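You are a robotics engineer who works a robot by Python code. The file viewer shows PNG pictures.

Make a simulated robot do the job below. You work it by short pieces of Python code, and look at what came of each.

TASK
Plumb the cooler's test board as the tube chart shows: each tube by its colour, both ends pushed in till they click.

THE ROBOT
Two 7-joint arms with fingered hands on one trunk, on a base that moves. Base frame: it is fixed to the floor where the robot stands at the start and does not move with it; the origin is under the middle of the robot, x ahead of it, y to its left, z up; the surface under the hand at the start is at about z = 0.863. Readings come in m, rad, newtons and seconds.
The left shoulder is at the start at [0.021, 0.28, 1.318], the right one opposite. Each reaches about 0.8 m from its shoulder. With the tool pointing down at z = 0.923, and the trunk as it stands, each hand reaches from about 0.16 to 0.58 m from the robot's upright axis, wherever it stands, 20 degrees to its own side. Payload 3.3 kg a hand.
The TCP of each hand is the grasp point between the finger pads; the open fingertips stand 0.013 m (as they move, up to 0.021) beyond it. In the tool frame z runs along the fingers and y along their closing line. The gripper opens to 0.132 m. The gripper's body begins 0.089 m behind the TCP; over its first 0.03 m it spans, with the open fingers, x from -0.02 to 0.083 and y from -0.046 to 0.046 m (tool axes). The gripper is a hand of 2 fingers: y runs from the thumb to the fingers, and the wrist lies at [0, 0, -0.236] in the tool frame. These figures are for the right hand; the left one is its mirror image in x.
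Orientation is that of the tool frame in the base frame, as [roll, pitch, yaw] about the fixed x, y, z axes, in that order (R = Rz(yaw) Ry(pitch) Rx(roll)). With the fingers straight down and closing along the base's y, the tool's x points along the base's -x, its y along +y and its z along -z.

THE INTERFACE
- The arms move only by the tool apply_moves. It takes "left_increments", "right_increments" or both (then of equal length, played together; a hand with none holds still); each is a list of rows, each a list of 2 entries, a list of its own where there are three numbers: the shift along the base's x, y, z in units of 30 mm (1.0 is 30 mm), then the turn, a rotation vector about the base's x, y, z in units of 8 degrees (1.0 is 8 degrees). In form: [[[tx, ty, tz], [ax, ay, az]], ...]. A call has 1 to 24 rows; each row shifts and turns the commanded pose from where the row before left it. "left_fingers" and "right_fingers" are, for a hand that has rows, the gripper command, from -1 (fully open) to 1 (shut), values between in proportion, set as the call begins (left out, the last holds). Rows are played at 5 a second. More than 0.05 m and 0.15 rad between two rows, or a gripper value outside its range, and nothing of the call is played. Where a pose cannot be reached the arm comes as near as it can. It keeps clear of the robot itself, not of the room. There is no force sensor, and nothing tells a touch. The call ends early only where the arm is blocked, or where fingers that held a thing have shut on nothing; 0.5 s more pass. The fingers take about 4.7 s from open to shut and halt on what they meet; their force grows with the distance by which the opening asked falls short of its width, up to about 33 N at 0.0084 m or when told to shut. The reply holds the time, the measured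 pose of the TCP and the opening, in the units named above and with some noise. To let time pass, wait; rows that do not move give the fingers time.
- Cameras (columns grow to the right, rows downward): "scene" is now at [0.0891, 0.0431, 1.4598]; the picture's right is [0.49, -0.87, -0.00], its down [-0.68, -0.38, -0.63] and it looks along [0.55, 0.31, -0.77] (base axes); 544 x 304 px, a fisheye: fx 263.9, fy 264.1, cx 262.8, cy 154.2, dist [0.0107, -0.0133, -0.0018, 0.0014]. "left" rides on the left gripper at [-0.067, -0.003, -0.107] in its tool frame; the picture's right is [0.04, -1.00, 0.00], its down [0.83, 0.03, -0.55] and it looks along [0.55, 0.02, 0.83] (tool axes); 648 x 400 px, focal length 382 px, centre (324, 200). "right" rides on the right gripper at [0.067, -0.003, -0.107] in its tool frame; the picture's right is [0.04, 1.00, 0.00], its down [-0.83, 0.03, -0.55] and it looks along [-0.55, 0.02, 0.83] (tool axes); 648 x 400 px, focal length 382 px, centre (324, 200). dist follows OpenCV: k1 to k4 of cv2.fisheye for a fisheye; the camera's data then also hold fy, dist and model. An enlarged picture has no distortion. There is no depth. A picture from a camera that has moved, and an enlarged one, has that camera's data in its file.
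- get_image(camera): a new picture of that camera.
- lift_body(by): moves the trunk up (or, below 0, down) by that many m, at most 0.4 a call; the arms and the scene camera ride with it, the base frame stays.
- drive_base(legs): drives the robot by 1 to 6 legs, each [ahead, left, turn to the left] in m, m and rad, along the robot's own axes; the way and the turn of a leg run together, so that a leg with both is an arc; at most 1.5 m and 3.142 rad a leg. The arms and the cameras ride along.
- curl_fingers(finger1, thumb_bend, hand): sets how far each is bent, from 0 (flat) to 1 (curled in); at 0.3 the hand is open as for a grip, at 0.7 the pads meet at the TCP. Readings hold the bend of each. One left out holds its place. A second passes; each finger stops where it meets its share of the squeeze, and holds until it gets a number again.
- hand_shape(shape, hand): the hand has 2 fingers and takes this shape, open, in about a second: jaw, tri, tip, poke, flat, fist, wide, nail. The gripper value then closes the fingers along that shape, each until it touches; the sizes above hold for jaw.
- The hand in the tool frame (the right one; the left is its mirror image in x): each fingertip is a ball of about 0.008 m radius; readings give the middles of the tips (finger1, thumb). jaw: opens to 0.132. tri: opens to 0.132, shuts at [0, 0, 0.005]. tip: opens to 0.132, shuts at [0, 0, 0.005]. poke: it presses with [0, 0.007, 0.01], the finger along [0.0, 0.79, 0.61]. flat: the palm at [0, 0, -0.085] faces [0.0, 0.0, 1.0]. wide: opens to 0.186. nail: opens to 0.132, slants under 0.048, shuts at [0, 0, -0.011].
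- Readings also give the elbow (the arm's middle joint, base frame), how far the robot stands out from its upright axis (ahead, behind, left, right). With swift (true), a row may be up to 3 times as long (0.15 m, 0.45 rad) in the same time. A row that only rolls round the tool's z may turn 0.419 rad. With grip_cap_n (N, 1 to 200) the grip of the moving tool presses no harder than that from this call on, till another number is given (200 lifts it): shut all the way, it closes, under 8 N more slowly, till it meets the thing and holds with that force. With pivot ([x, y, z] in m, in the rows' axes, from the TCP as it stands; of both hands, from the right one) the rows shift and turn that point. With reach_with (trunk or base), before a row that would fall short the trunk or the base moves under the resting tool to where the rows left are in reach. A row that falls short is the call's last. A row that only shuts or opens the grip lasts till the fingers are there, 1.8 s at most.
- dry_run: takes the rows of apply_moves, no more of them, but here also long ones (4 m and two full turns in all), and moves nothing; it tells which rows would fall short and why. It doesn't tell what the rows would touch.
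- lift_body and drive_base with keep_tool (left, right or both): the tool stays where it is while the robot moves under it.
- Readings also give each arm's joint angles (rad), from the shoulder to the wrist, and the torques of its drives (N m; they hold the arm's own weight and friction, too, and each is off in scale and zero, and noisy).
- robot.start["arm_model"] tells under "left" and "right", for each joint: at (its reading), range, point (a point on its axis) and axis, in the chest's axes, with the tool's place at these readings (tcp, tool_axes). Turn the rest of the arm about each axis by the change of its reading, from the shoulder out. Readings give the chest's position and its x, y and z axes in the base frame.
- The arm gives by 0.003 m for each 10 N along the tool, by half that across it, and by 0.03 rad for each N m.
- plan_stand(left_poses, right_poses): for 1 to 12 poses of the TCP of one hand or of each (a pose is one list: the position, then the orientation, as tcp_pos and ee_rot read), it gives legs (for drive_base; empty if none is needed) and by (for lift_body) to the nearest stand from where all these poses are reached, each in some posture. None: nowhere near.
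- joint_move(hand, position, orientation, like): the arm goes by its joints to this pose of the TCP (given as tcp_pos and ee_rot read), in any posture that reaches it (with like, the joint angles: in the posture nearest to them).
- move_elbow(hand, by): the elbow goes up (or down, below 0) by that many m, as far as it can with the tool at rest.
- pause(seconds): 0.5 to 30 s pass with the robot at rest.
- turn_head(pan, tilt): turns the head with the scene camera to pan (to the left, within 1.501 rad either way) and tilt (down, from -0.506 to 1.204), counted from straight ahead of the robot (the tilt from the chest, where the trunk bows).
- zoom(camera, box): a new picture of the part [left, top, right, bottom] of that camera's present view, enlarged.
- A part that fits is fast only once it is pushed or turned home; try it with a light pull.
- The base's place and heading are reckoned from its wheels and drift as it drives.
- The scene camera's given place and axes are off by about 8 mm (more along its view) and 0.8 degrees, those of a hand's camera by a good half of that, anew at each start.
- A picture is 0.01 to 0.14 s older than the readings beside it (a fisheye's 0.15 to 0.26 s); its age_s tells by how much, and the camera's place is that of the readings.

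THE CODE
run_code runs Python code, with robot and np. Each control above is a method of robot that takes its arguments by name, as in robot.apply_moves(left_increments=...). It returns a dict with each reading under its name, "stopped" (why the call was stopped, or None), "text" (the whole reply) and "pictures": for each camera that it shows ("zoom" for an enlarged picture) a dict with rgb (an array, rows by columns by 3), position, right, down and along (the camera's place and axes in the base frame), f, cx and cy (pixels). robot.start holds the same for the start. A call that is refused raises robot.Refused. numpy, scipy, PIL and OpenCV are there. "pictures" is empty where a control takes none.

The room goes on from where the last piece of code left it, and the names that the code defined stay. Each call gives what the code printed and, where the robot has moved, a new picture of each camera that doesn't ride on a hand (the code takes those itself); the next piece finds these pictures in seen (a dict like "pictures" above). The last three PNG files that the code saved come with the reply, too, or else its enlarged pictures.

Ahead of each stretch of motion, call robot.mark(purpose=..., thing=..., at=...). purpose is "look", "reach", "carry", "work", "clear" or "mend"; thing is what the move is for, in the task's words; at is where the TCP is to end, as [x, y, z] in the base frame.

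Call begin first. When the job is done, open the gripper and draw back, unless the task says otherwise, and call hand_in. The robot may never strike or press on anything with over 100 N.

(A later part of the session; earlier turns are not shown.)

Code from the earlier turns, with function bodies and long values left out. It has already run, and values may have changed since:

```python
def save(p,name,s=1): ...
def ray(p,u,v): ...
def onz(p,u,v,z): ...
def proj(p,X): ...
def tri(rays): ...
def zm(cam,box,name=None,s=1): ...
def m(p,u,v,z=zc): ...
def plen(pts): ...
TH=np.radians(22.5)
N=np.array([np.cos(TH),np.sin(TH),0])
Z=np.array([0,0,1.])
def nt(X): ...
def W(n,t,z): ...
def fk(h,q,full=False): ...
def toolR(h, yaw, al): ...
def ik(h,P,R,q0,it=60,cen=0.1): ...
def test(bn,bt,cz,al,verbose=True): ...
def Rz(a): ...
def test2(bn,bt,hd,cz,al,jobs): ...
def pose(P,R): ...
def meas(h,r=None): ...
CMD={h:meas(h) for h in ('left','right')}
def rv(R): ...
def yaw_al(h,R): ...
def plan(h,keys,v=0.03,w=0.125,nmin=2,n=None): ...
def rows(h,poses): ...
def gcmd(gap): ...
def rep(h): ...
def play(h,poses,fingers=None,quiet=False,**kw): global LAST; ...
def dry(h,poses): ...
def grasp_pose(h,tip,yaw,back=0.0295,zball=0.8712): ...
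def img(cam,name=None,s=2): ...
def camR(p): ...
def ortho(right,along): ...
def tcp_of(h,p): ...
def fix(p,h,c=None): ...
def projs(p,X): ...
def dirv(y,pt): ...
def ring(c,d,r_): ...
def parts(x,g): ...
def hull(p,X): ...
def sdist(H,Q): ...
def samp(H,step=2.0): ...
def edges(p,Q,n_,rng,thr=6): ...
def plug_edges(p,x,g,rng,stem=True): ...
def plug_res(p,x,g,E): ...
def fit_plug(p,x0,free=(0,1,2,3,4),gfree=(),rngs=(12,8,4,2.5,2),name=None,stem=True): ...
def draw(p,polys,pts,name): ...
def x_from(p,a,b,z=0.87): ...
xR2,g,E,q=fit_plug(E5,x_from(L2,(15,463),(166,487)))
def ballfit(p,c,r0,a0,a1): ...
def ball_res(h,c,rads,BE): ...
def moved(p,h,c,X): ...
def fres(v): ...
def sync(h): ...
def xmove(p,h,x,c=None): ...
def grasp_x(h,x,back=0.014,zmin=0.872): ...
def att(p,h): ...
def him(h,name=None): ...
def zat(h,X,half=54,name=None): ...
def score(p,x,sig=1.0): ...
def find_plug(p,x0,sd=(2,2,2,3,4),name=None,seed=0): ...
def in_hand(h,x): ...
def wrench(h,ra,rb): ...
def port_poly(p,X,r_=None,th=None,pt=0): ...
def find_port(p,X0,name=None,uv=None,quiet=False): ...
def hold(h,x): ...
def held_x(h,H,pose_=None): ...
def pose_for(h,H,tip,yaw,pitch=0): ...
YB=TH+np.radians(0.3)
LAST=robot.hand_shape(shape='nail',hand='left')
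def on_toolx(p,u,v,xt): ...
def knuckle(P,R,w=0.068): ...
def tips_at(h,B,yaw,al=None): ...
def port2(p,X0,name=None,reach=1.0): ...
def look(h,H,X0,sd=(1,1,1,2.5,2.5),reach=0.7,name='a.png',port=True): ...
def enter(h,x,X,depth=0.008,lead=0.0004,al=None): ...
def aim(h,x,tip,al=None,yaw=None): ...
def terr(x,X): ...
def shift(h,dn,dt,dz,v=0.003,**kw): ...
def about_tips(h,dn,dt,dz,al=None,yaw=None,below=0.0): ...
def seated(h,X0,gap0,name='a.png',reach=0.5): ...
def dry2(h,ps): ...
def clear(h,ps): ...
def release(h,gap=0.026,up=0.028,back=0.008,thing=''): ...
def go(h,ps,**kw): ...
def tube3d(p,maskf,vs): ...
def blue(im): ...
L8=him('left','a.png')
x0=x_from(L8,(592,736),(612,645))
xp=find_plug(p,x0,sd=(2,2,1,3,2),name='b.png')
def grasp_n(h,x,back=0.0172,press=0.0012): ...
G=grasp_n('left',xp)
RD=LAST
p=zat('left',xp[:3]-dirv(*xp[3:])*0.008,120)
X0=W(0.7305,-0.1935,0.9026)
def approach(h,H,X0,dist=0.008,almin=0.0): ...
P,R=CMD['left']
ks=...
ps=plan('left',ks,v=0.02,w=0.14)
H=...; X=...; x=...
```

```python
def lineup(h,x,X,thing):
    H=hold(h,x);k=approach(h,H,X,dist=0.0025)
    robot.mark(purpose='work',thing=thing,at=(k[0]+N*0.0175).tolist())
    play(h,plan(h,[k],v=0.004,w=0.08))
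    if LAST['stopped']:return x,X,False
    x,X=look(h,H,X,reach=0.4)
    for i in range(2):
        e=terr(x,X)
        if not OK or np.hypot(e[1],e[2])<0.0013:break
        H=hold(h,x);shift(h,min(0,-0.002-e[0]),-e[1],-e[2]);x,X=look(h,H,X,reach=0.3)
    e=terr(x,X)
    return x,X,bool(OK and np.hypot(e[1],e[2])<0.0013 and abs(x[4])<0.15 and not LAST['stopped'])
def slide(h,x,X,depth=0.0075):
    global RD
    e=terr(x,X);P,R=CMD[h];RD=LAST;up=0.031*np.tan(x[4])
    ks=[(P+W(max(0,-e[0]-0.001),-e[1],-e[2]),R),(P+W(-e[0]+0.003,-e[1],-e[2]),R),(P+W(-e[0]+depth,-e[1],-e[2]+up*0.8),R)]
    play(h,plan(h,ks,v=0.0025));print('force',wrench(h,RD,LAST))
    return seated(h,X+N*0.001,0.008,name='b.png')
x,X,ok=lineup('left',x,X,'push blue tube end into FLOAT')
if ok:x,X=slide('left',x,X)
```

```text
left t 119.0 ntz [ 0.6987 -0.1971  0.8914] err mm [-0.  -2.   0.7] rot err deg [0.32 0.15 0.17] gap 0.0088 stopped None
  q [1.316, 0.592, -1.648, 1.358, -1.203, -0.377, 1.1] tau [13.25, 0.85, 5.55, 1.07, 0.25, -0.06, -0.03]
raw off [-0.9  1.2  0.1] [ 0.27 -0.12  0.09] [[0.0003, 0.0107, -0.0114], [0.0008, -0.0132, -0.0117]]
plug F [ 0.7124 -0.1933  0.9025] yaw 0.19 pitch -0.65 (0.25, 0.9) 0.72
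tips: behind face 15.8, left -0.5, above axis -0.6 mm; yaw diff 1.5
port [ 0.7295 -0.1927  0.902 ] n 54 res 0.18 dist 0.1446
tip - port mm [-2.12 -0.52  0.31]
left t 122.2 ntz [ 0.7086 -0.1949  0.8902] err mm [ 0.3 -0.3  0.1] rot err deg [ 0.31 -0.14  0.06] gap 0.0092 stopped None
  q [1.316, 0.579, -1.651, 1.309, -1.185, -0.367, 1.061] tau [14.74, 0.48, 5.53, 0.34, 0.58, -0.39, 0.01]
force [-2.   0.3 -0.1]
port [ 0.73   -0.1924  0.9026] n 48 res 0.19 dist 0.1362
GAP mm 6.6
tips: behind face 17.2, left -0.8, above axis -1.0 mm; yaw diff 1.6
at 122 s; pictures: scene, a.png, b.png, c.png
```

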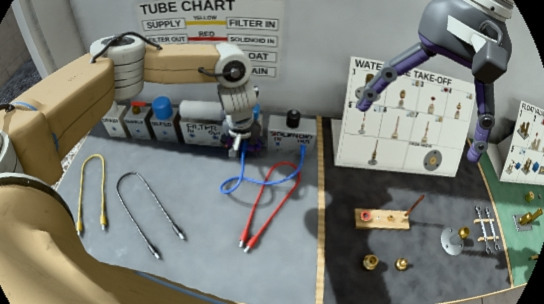

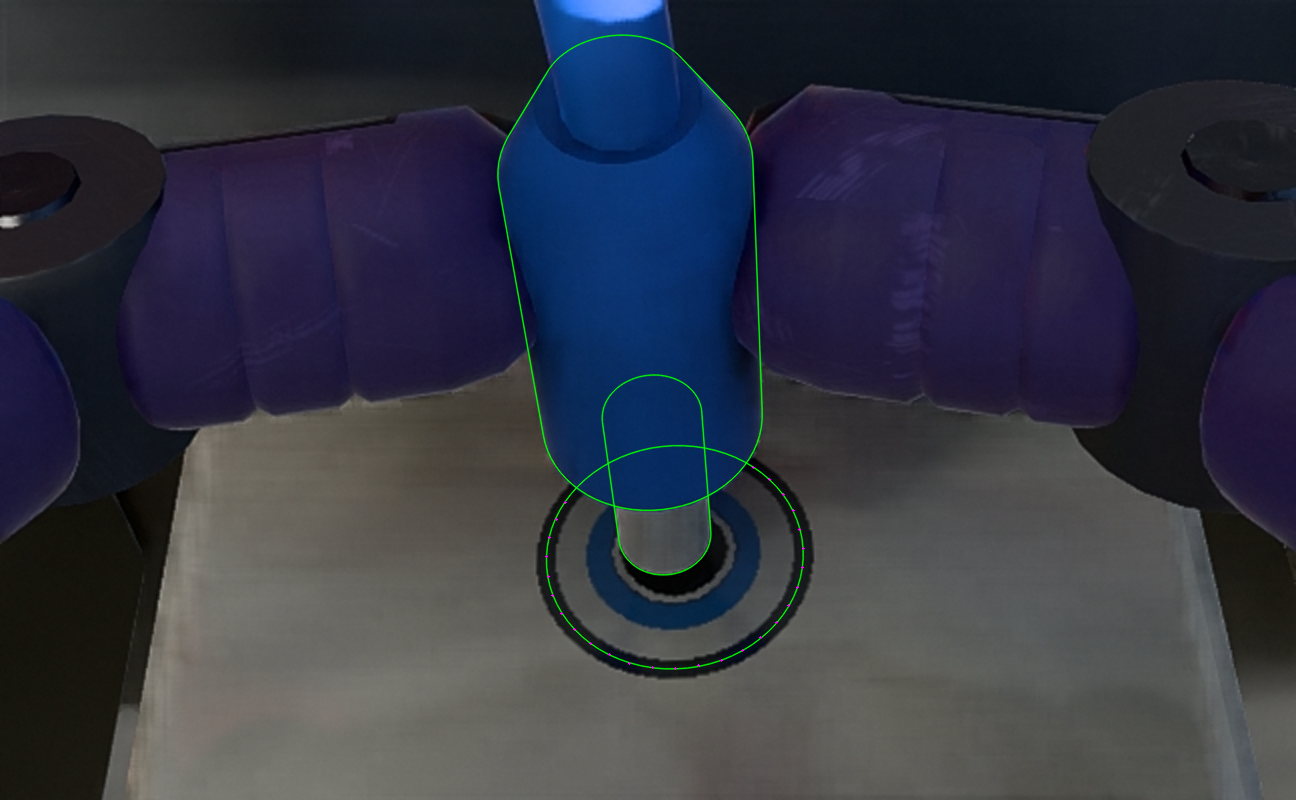

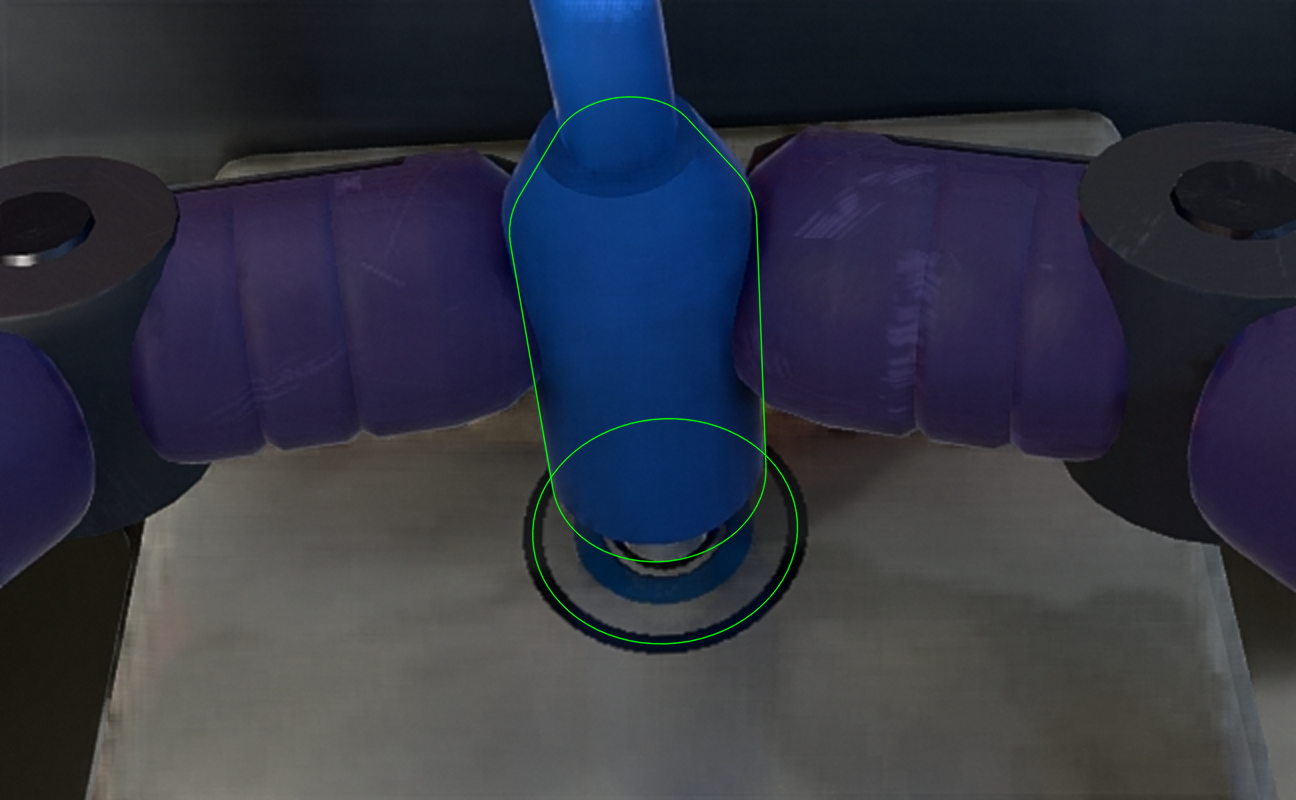

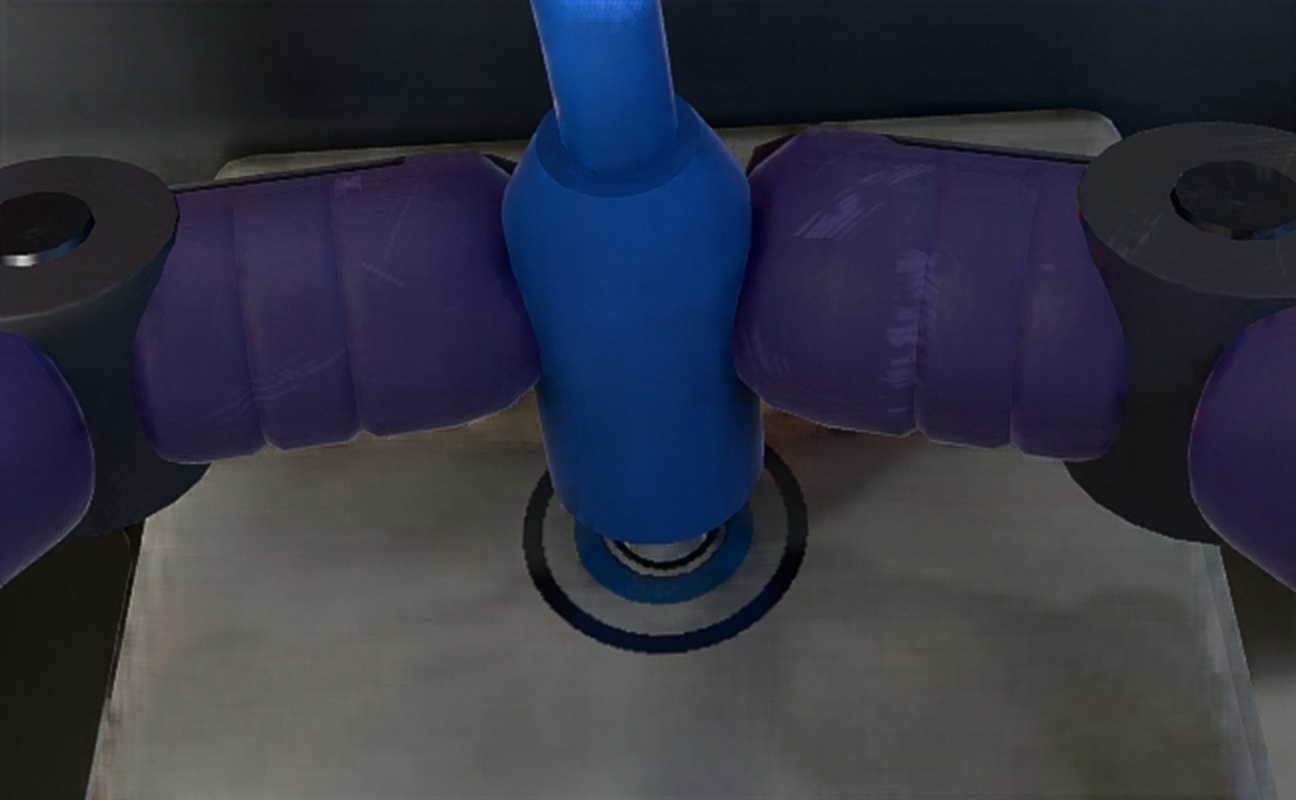

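```python
def home(h,X,gap,thing,extra=0.005,pull=0.009):
    robot.mark(purpose='work',thing='push '+thing+' home',at=(CMD[h][0]+N*gap).tolist())
    shift(h,gap+extra,0,0,v=0.003,fingers=1,grip_cap_n=30);print('PUSH force',wrench(h,RD,LAST),LAST[h+'_fingertips'])
    x,X=seated(h,X+N*(extra-0.001),0.001,name='a.png')
    if GAP<0.0007 and not LAST['stopped']:
        robot.mark(purpose='work',thing='light pull on '+thing,at=(CMD[h][0]-N*pull).tolist())
        shift(h,-pull,0,0,v=0.004);print('PULL force',wrench(h,RD,LAST))
        x,X=seated(h,X-N*(pull-0.001),0.001,name='b.png')
    return x,X
x,X=home('left',X,0.008,'blue tube end in FLOAT')
```

```text
left t 123.7 ntz [ 0.7151 -0.1952  0.8902] err mm [-6.2 -0.6  0.1] rot err deg [ 0.31 -0.02  0.06] gap 0.0087 stopped None
  q [1.321, 0.557, -1.656, 1.234, -1.169, -0.339, 1.012] tau [18.47, 1.5, 6.76, -1.91, 2.58, -2.14, -0.05]
PUSH force [-12.8   2.1   1.8] [[0.0002, 0.0111, -0.0138], [-0.0001, -0.0132, -0.013]]
port [ 0.7346 -0.1928  0.9023] n 37 res 0.18 dist 0.1295
GAP mm 0.0
tips: behind face 16.3, left -0.6, above axis 1.0 mm; yaw diff 1.6
left t 124.7 ntz [ 0.7144 -0.1956  0.8904] err mm [ 2.1 -1.   0.3] rot err deg [ 0.19 -0.42  0.2 ] gap 0.0082 stopped None
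  q [1.319, 0.572, -1.649, 1.279, -1.178, -0.36, 1.04] tau [11.93, -0.34, 4.76, 2.71, -0.65, 1.22, 0.06]
PULL force [ 6.9 -0.1 -1.9]
port [ 0.7265 -0.1928  0.9021] n 41 res 0.15 dist 0.1304
GAP mm 0.0
tips: behind face 17.1, left -0.7, above axis 1.2 mm; yaw diff 1.6
at 125 s; pictures: scene, a.png, b.png, c.png
```

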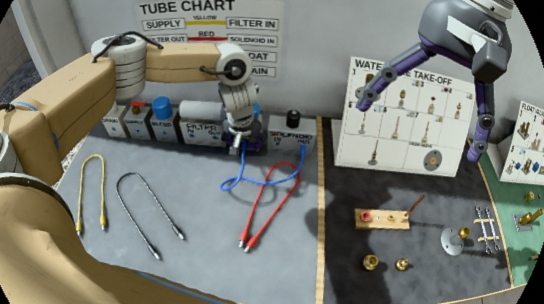

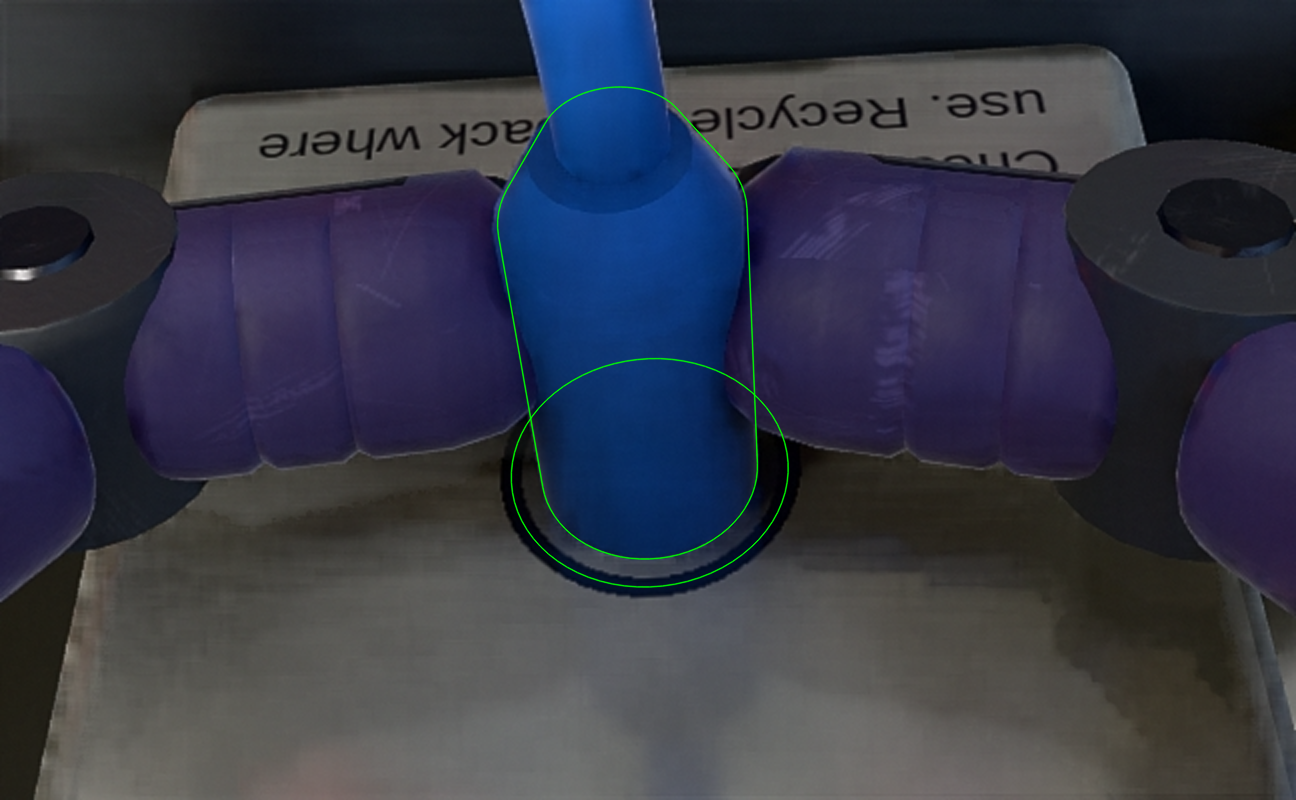

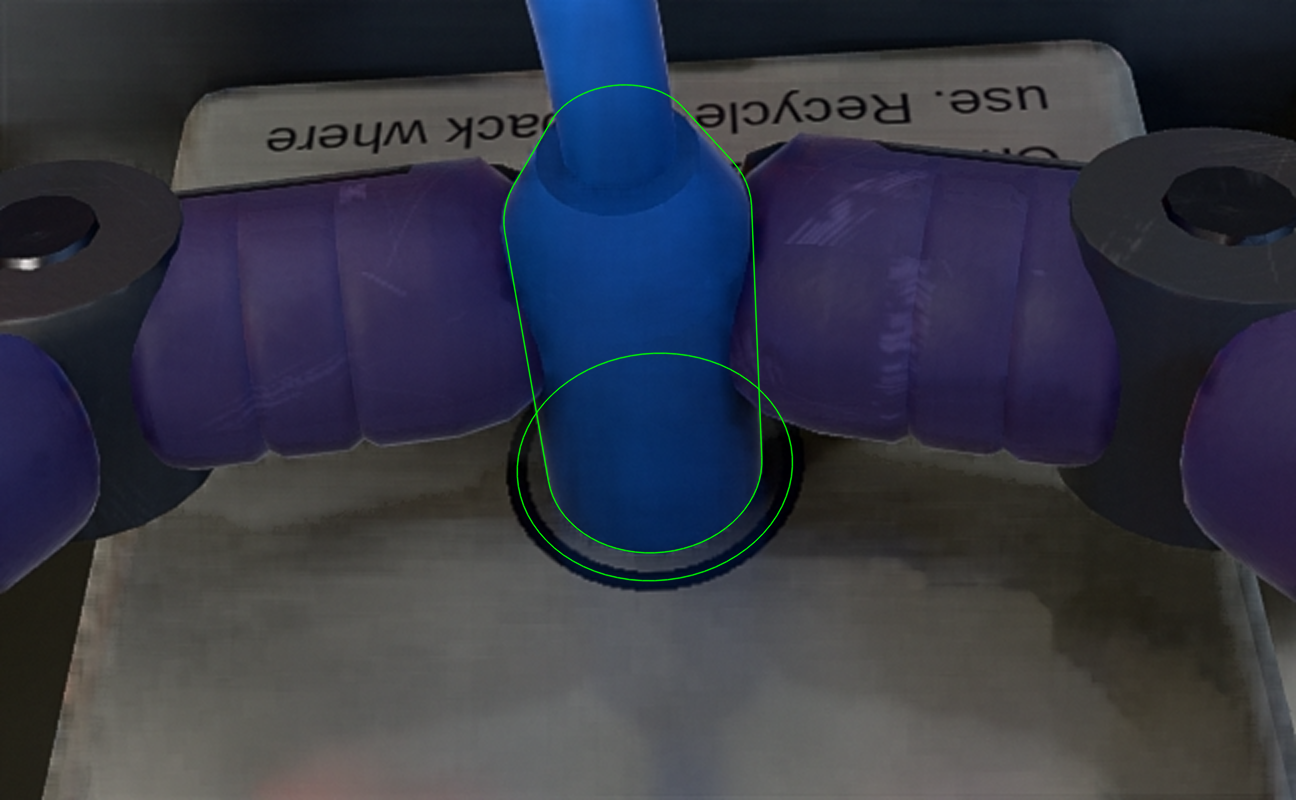

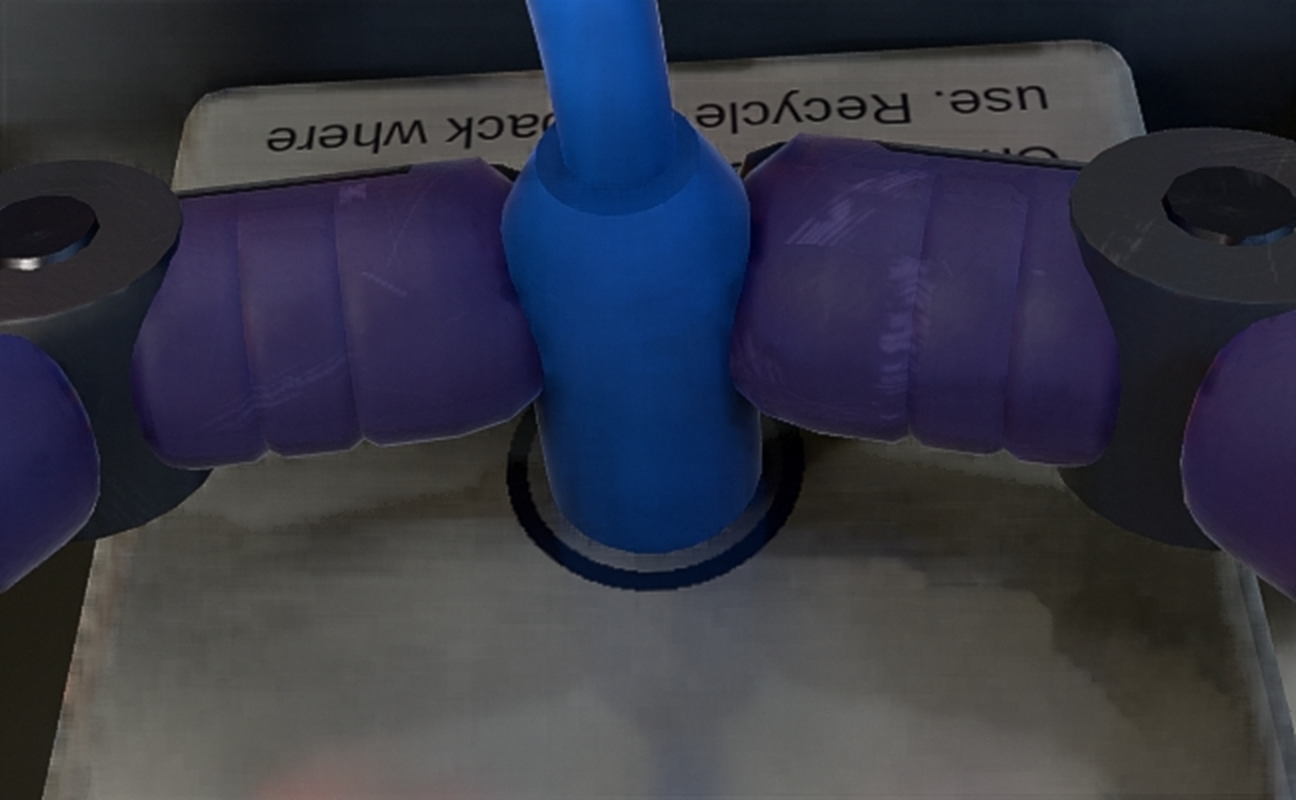

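```python
SZ=zm('scene',[200,130,330,260],'b.png',2)
SY=zm('scene',[55,130,215,270],'a.png',2)
```

```text
at 125 s; pictures: b.png, a.png
```

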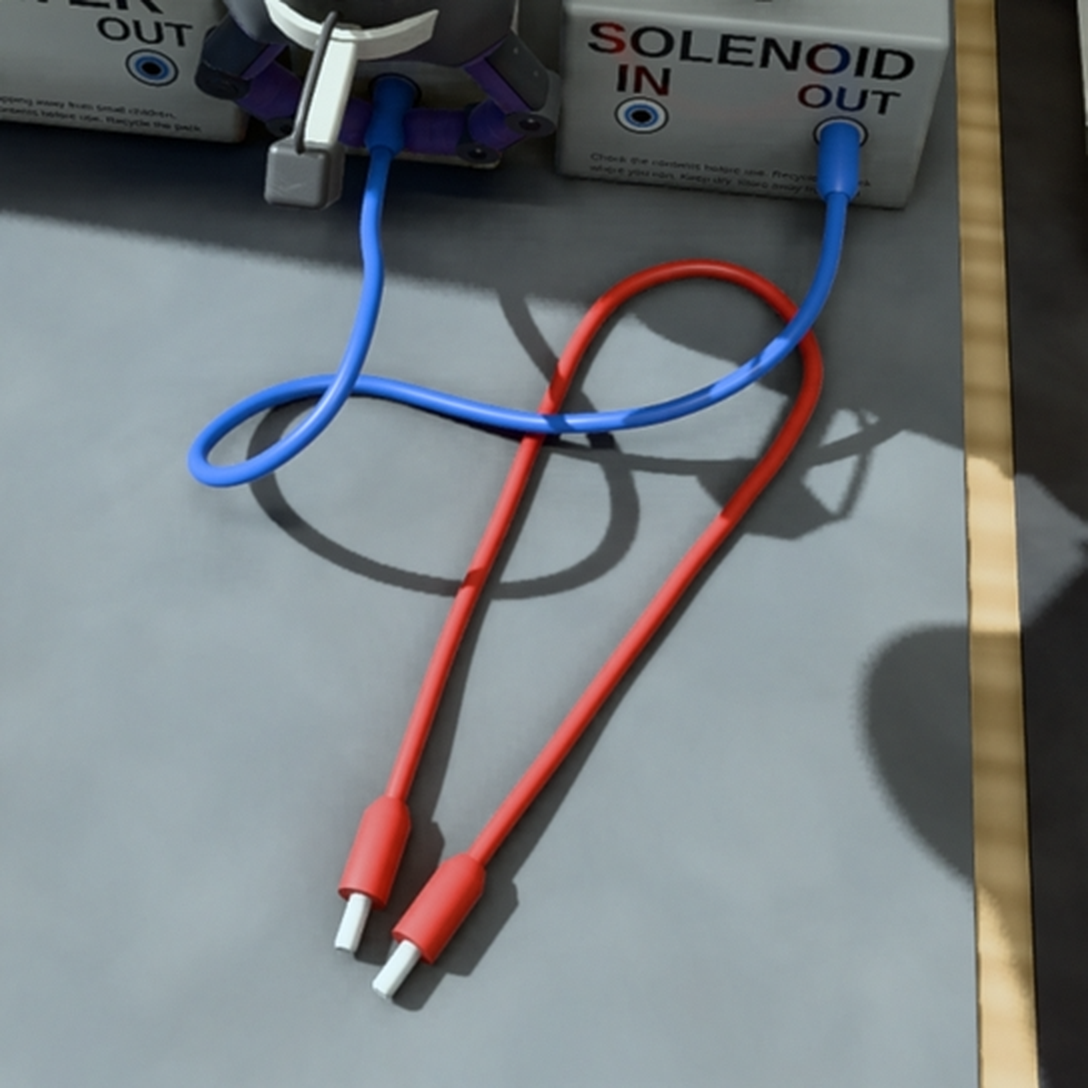

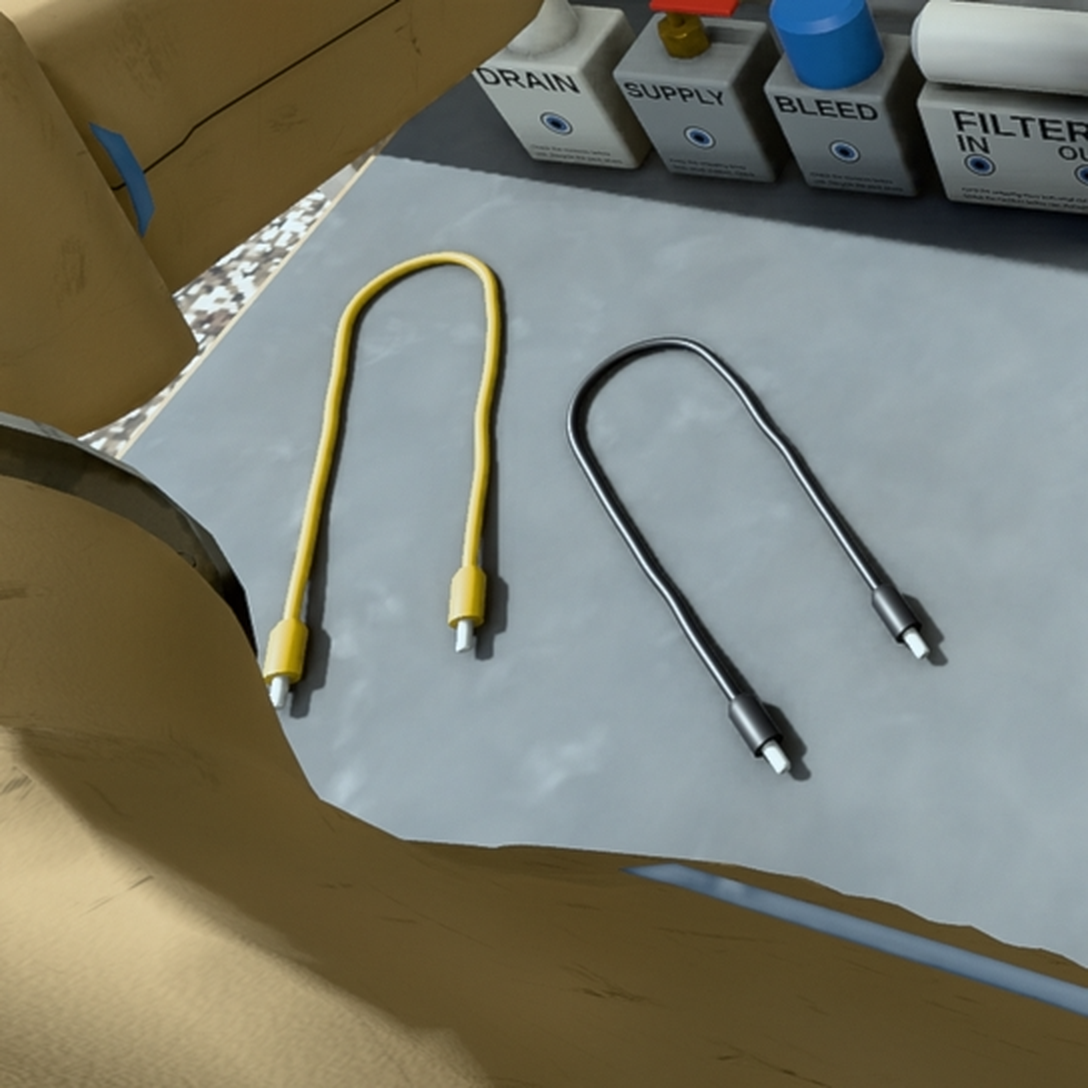

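```python
release('left',thing='blue tube end in FLOAT',up=0.05,back=0.006,gap=0.027)
d2=dirv(xR2[3],0);r2=np.cross(Z,d2)
B0=xR2[:3]-d2*0.100+r2*0.007;B0[2]=0.900
ks=[tips_at('left',W(0.645,-0.25,0.985),TH-np.radians(60)),tips_at('left',W(0.55,-0.298,0.955),TH-np.radians(165)),tips_at('left',B0,xR2[3])]
ps=plan('left',ks,v=0.03,w=0.147);print(len(ps),clear('left',ps));dry2('left',ps)
assert clear('left',ps).min()>2
robot.mark(purpose='reach',thing='red tube',at=(ps[-1][0]-Z*0.028).tolist())
go('left',ps)
L9=him('left','a.png');SZ=zm('scene',[200,130,330,260],'b.png',2)
p=zat('left',xR2[:3]-d2*0.01,70);xp=find_plug(p,xR2,sd=(1.5,1.5,1,2,1),name='c.png')
```

```text
left t 127.8 ntz [ 0.706  -0.1946  0.9385] err mm [-0.4  0.  -1.6] rot err deg [ 0.08 -0.42  0.18] gap 0.0268 stopped None
  q [1.443, 0.613, -1.677, 1.429, -1.285, -0.307, 1.171] tau [13.53, -0.12, 5.55, 0.4, 0.16, 0.06, 0.0]
27 [ 17  22  22  21  20  21  23  27  32  38  46  55  62  70  80  90 101 114 127 140 153 167 107 110 115 120 123]
14 every row is in reach
left fingertips at the last pose, as now bent (base frame): [[0.603, -0.052, 0.9], [0.6, -0.096, 0.901]]
left t 133.9 ntz [ 0.5293 -0.2968  0.8891] err mm [ 1.7 -0.1 -0.2] rot err deg [ 0.14  0.19 -0.33] gap 0.0268 stopped None
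  q [1.646, 0.15, -2.25, 1.641, -0.906, 0.061, -1.744] tau [13.07, -0.41, 4.57, -0.21, -0.07, 0.09, 0.08]
plug F [ 0.4406 -0.247   0.8693] yaw-TH 153.21 pitch -0.69 (0.24, 0.99) [0.87, 0.87, 0.87]
at 134 s; pictures: scene, a.png, b.png, c.png
```

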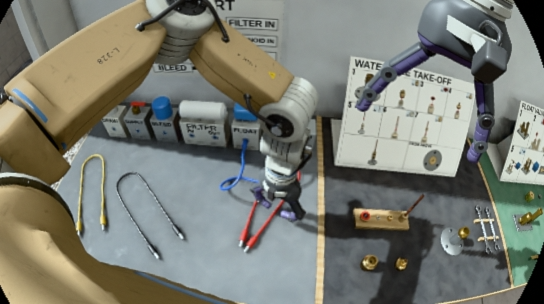

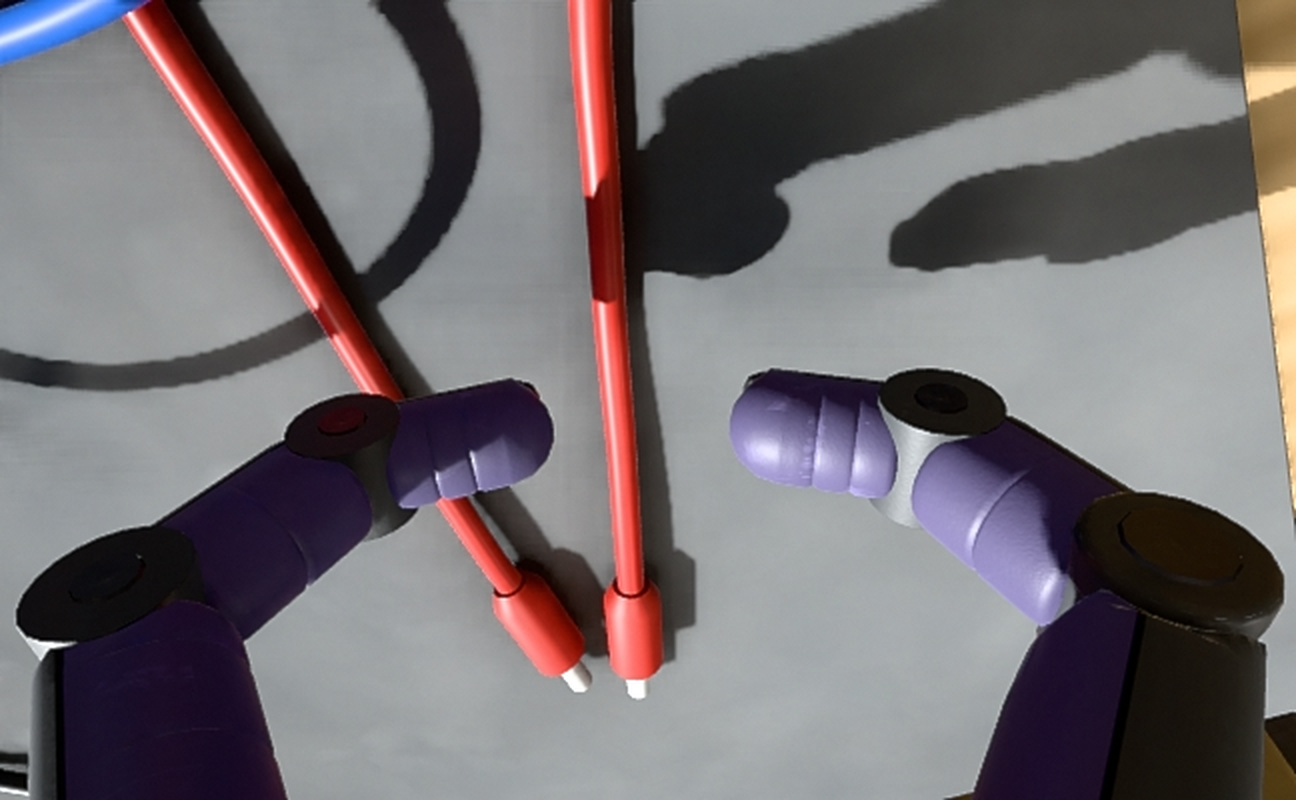

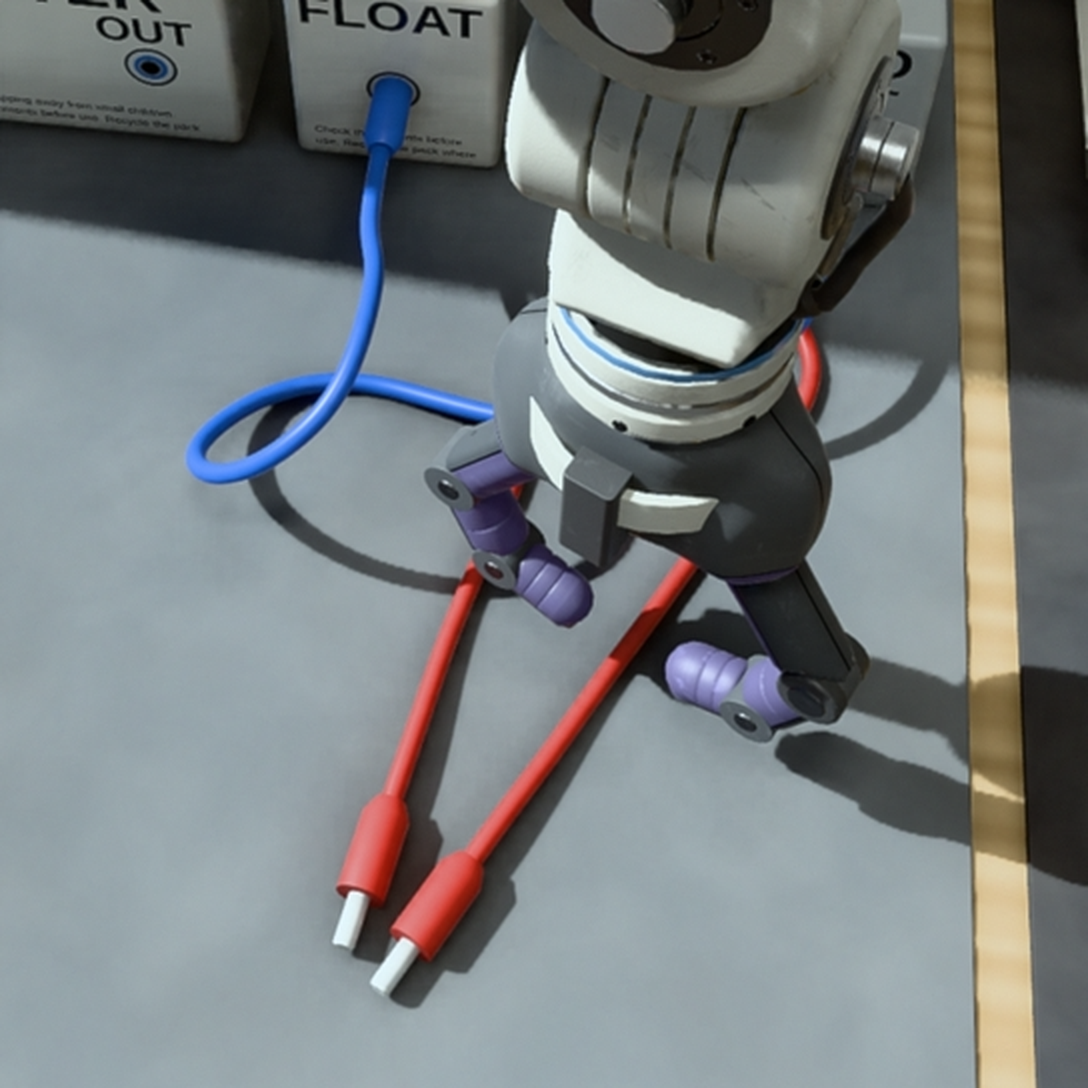

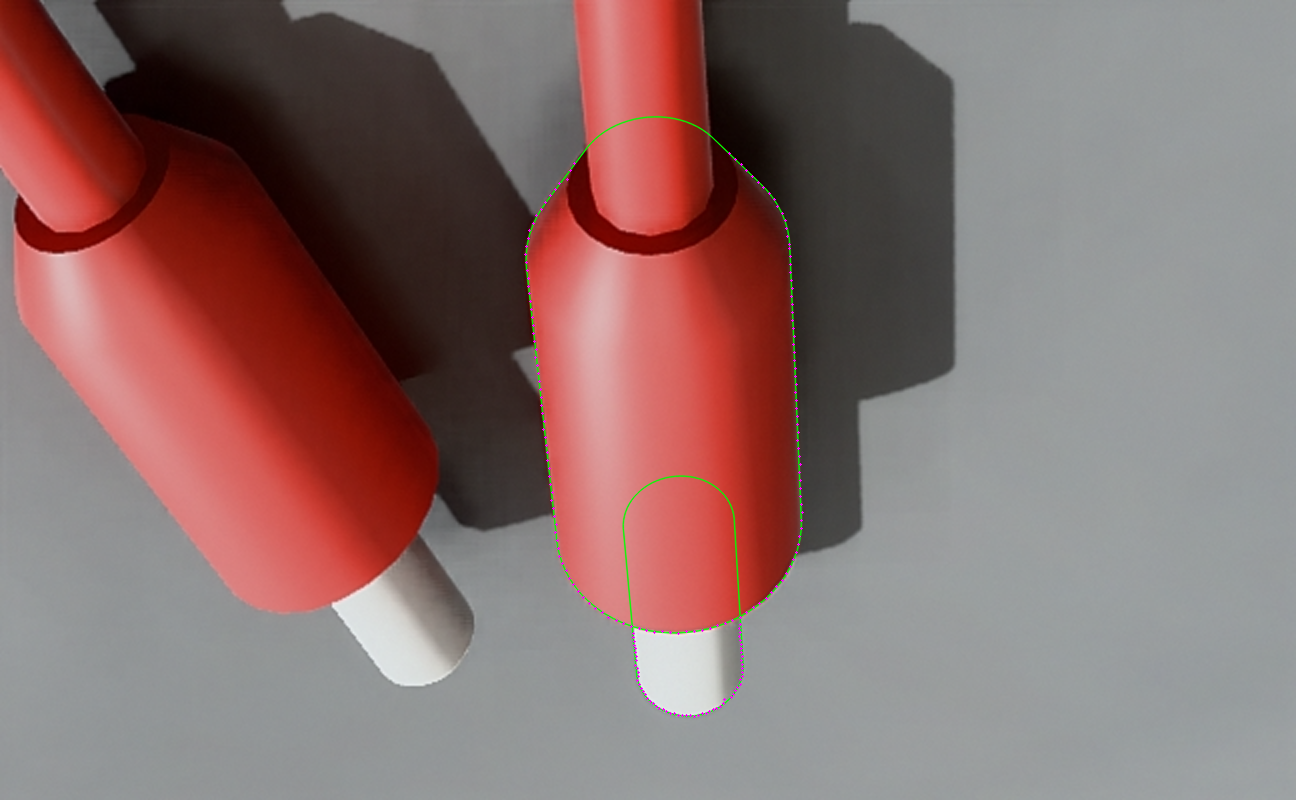

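```python
B1_=B0.copy();B1_[2]=0.8715
B2_=B1_+r2*0.044+d2*0.028;B2_[2]=0.8718
ks=[tips_at('left',B1_+Z*0.004,xR2[3]),tips_at('left',B1_+r2*0.004,xR2[3]),tips_at('left',B2_,xR2[3]+0.12)]
robot.mark(purpose='mend',thing='red tube, part its two plugs',at=ks[-1][0].tolist());RD=LAST
play('left',plan('left',ks,v=0.011));print('force',wrench('left',RD,LAST),LAST['left_fingertips'])
L9=him('left','a.png');SZ=zm('scene',[200,130,330,260],'b.png',2)
```

```text
left t 136.2 ntz [ 0.481  -0.3258  0.862 ] err mm [-1.7 -2.3  0.9] rot err deg [-0.12  0.11 -0.26] gap 0.024 stopped None
  q [1.536, 0.038, -2.203, 1.616, -0.937, -0.031, -1.529] tau [12.21, -0.6, 4.79, 0.88, 0.16, 0.33, 0.01]
force [1.6 0.2 0.7] [[0.0001, 0.0179, -0.0102], [-0.0001, -0.0226, -0.0116]]
at 136 s; pictures: scene, a.png, b.png
```

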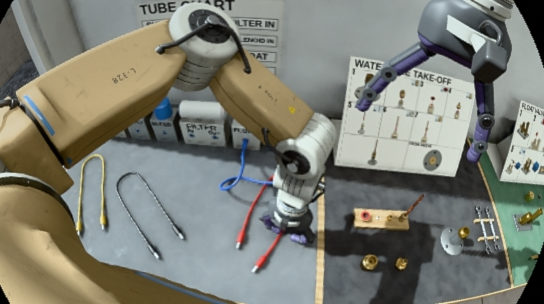

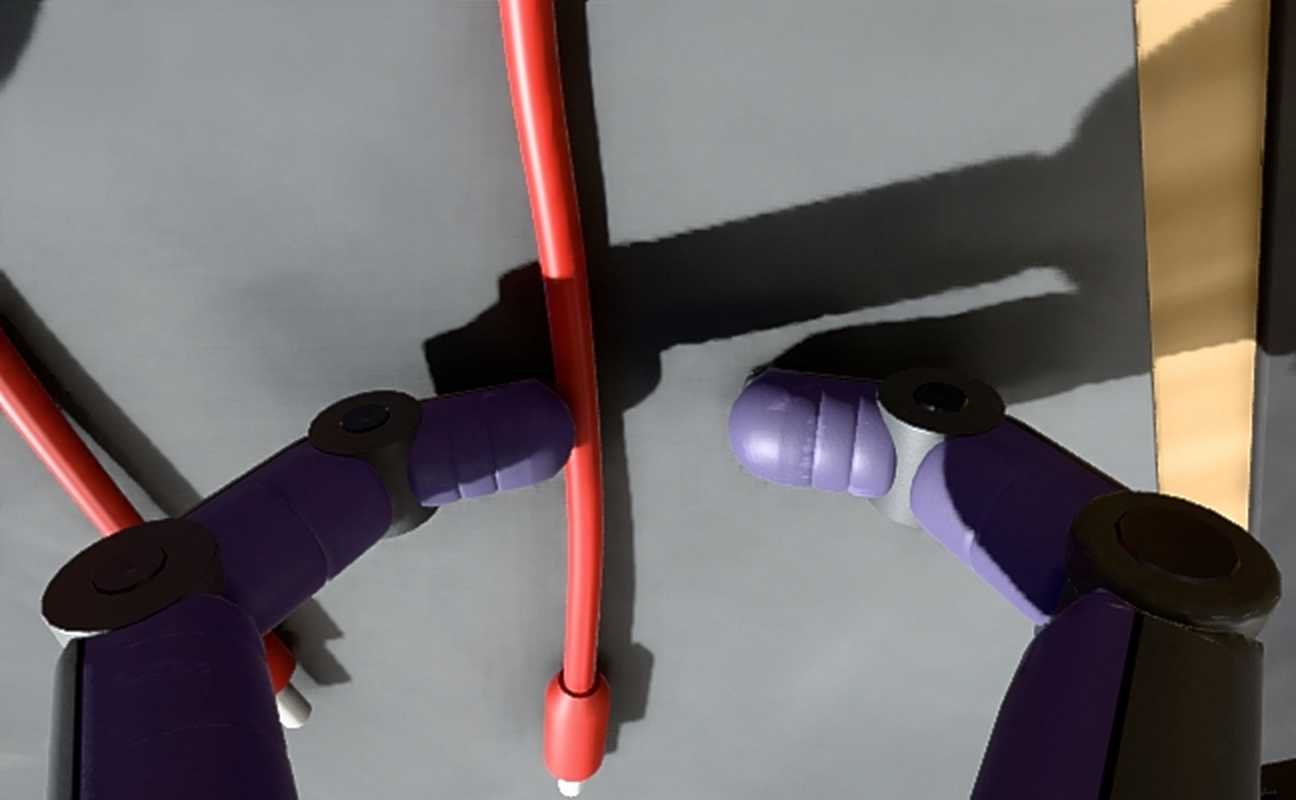

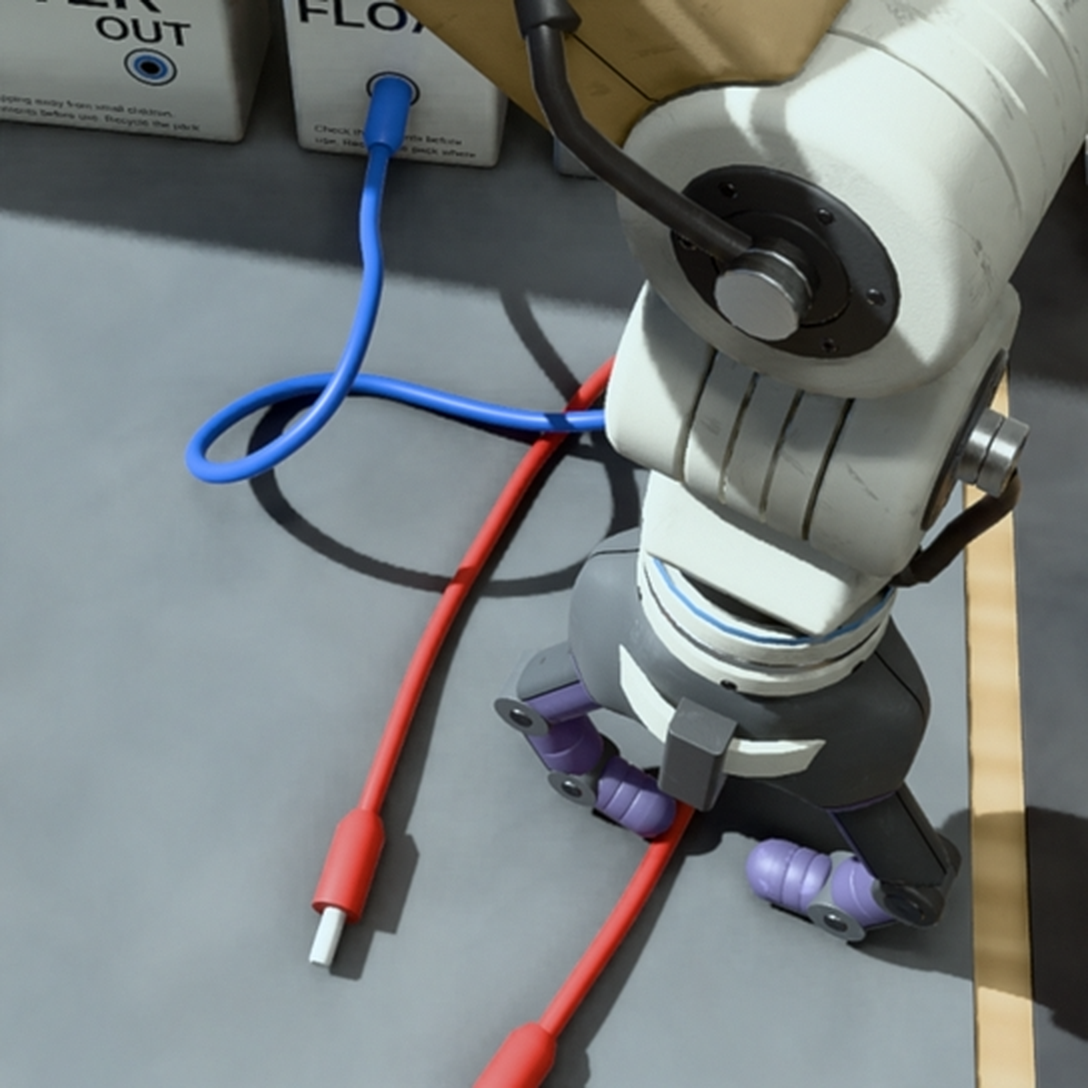

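```python
x0=x_from(L9,(569,788),(580,685));p=zat('left',x0[:3]-dirv(*x0[3:])*0.01,66);xp=find_plug(p,x0,sd=(2,2,1,3,2),name='b.png')
G=grasp_n('left',xp)
robot.mark(purpose='reach',thing='red tube, first end',at=G[0].tolist())
P,R=CMD['left']
play('left',plan('left',[(P-r2*0.007+Z*0.003,R),(G[0]+Z*0.012-dirv(xp[3],0)*0.006,G[1])],v=0.016),fingers=gcmd(0.027));RD=LAST
p=zat('left',xp[:3]-dirv(*xp[3:])*0.008,120);xp=find_plug(p,xp,sd=(2,2,1.5,3,1),name='a.png');in_hand('left',xp);print(LAST['left_fingertips'])
him('left','c.png');
```

```text
plug F [ 0.3972 -0.2721  0.8684] yaw-TH 152.39 pitch -0.46 (0.25, 0.99) [0.84, 0.84, 0.84]
left t 138.0 ntz [ 0.4162 -0.2844  0.8691] err mm [-1.4 -2.   0.6] rot err deg [-0.13  0.2  -0.19] gap 0.0262 stopped None
  q [1.534, 0.063, -2.206, 1.948, -0.972, -0.227, -1.417] tau [11.08, -0.77, 4.67, 1.08, 0.09, 0.23, -0.03]
plug F [ 0.3968 -0.2731  0.8691] yaw-TH 157.66 pitch -0.38 (0.25, 0.98) [0.85, 0.85, 0.85]
tips: behind face 23.3, left 1.8, above axis 10.5 mm; yaw diff 5.3
[[-0.0002, 0.0205, -0.011], [-0.0001, -0.0226, -0.0116]]
at 138 s; pictures: scene, b.png, a.png, c.png
```

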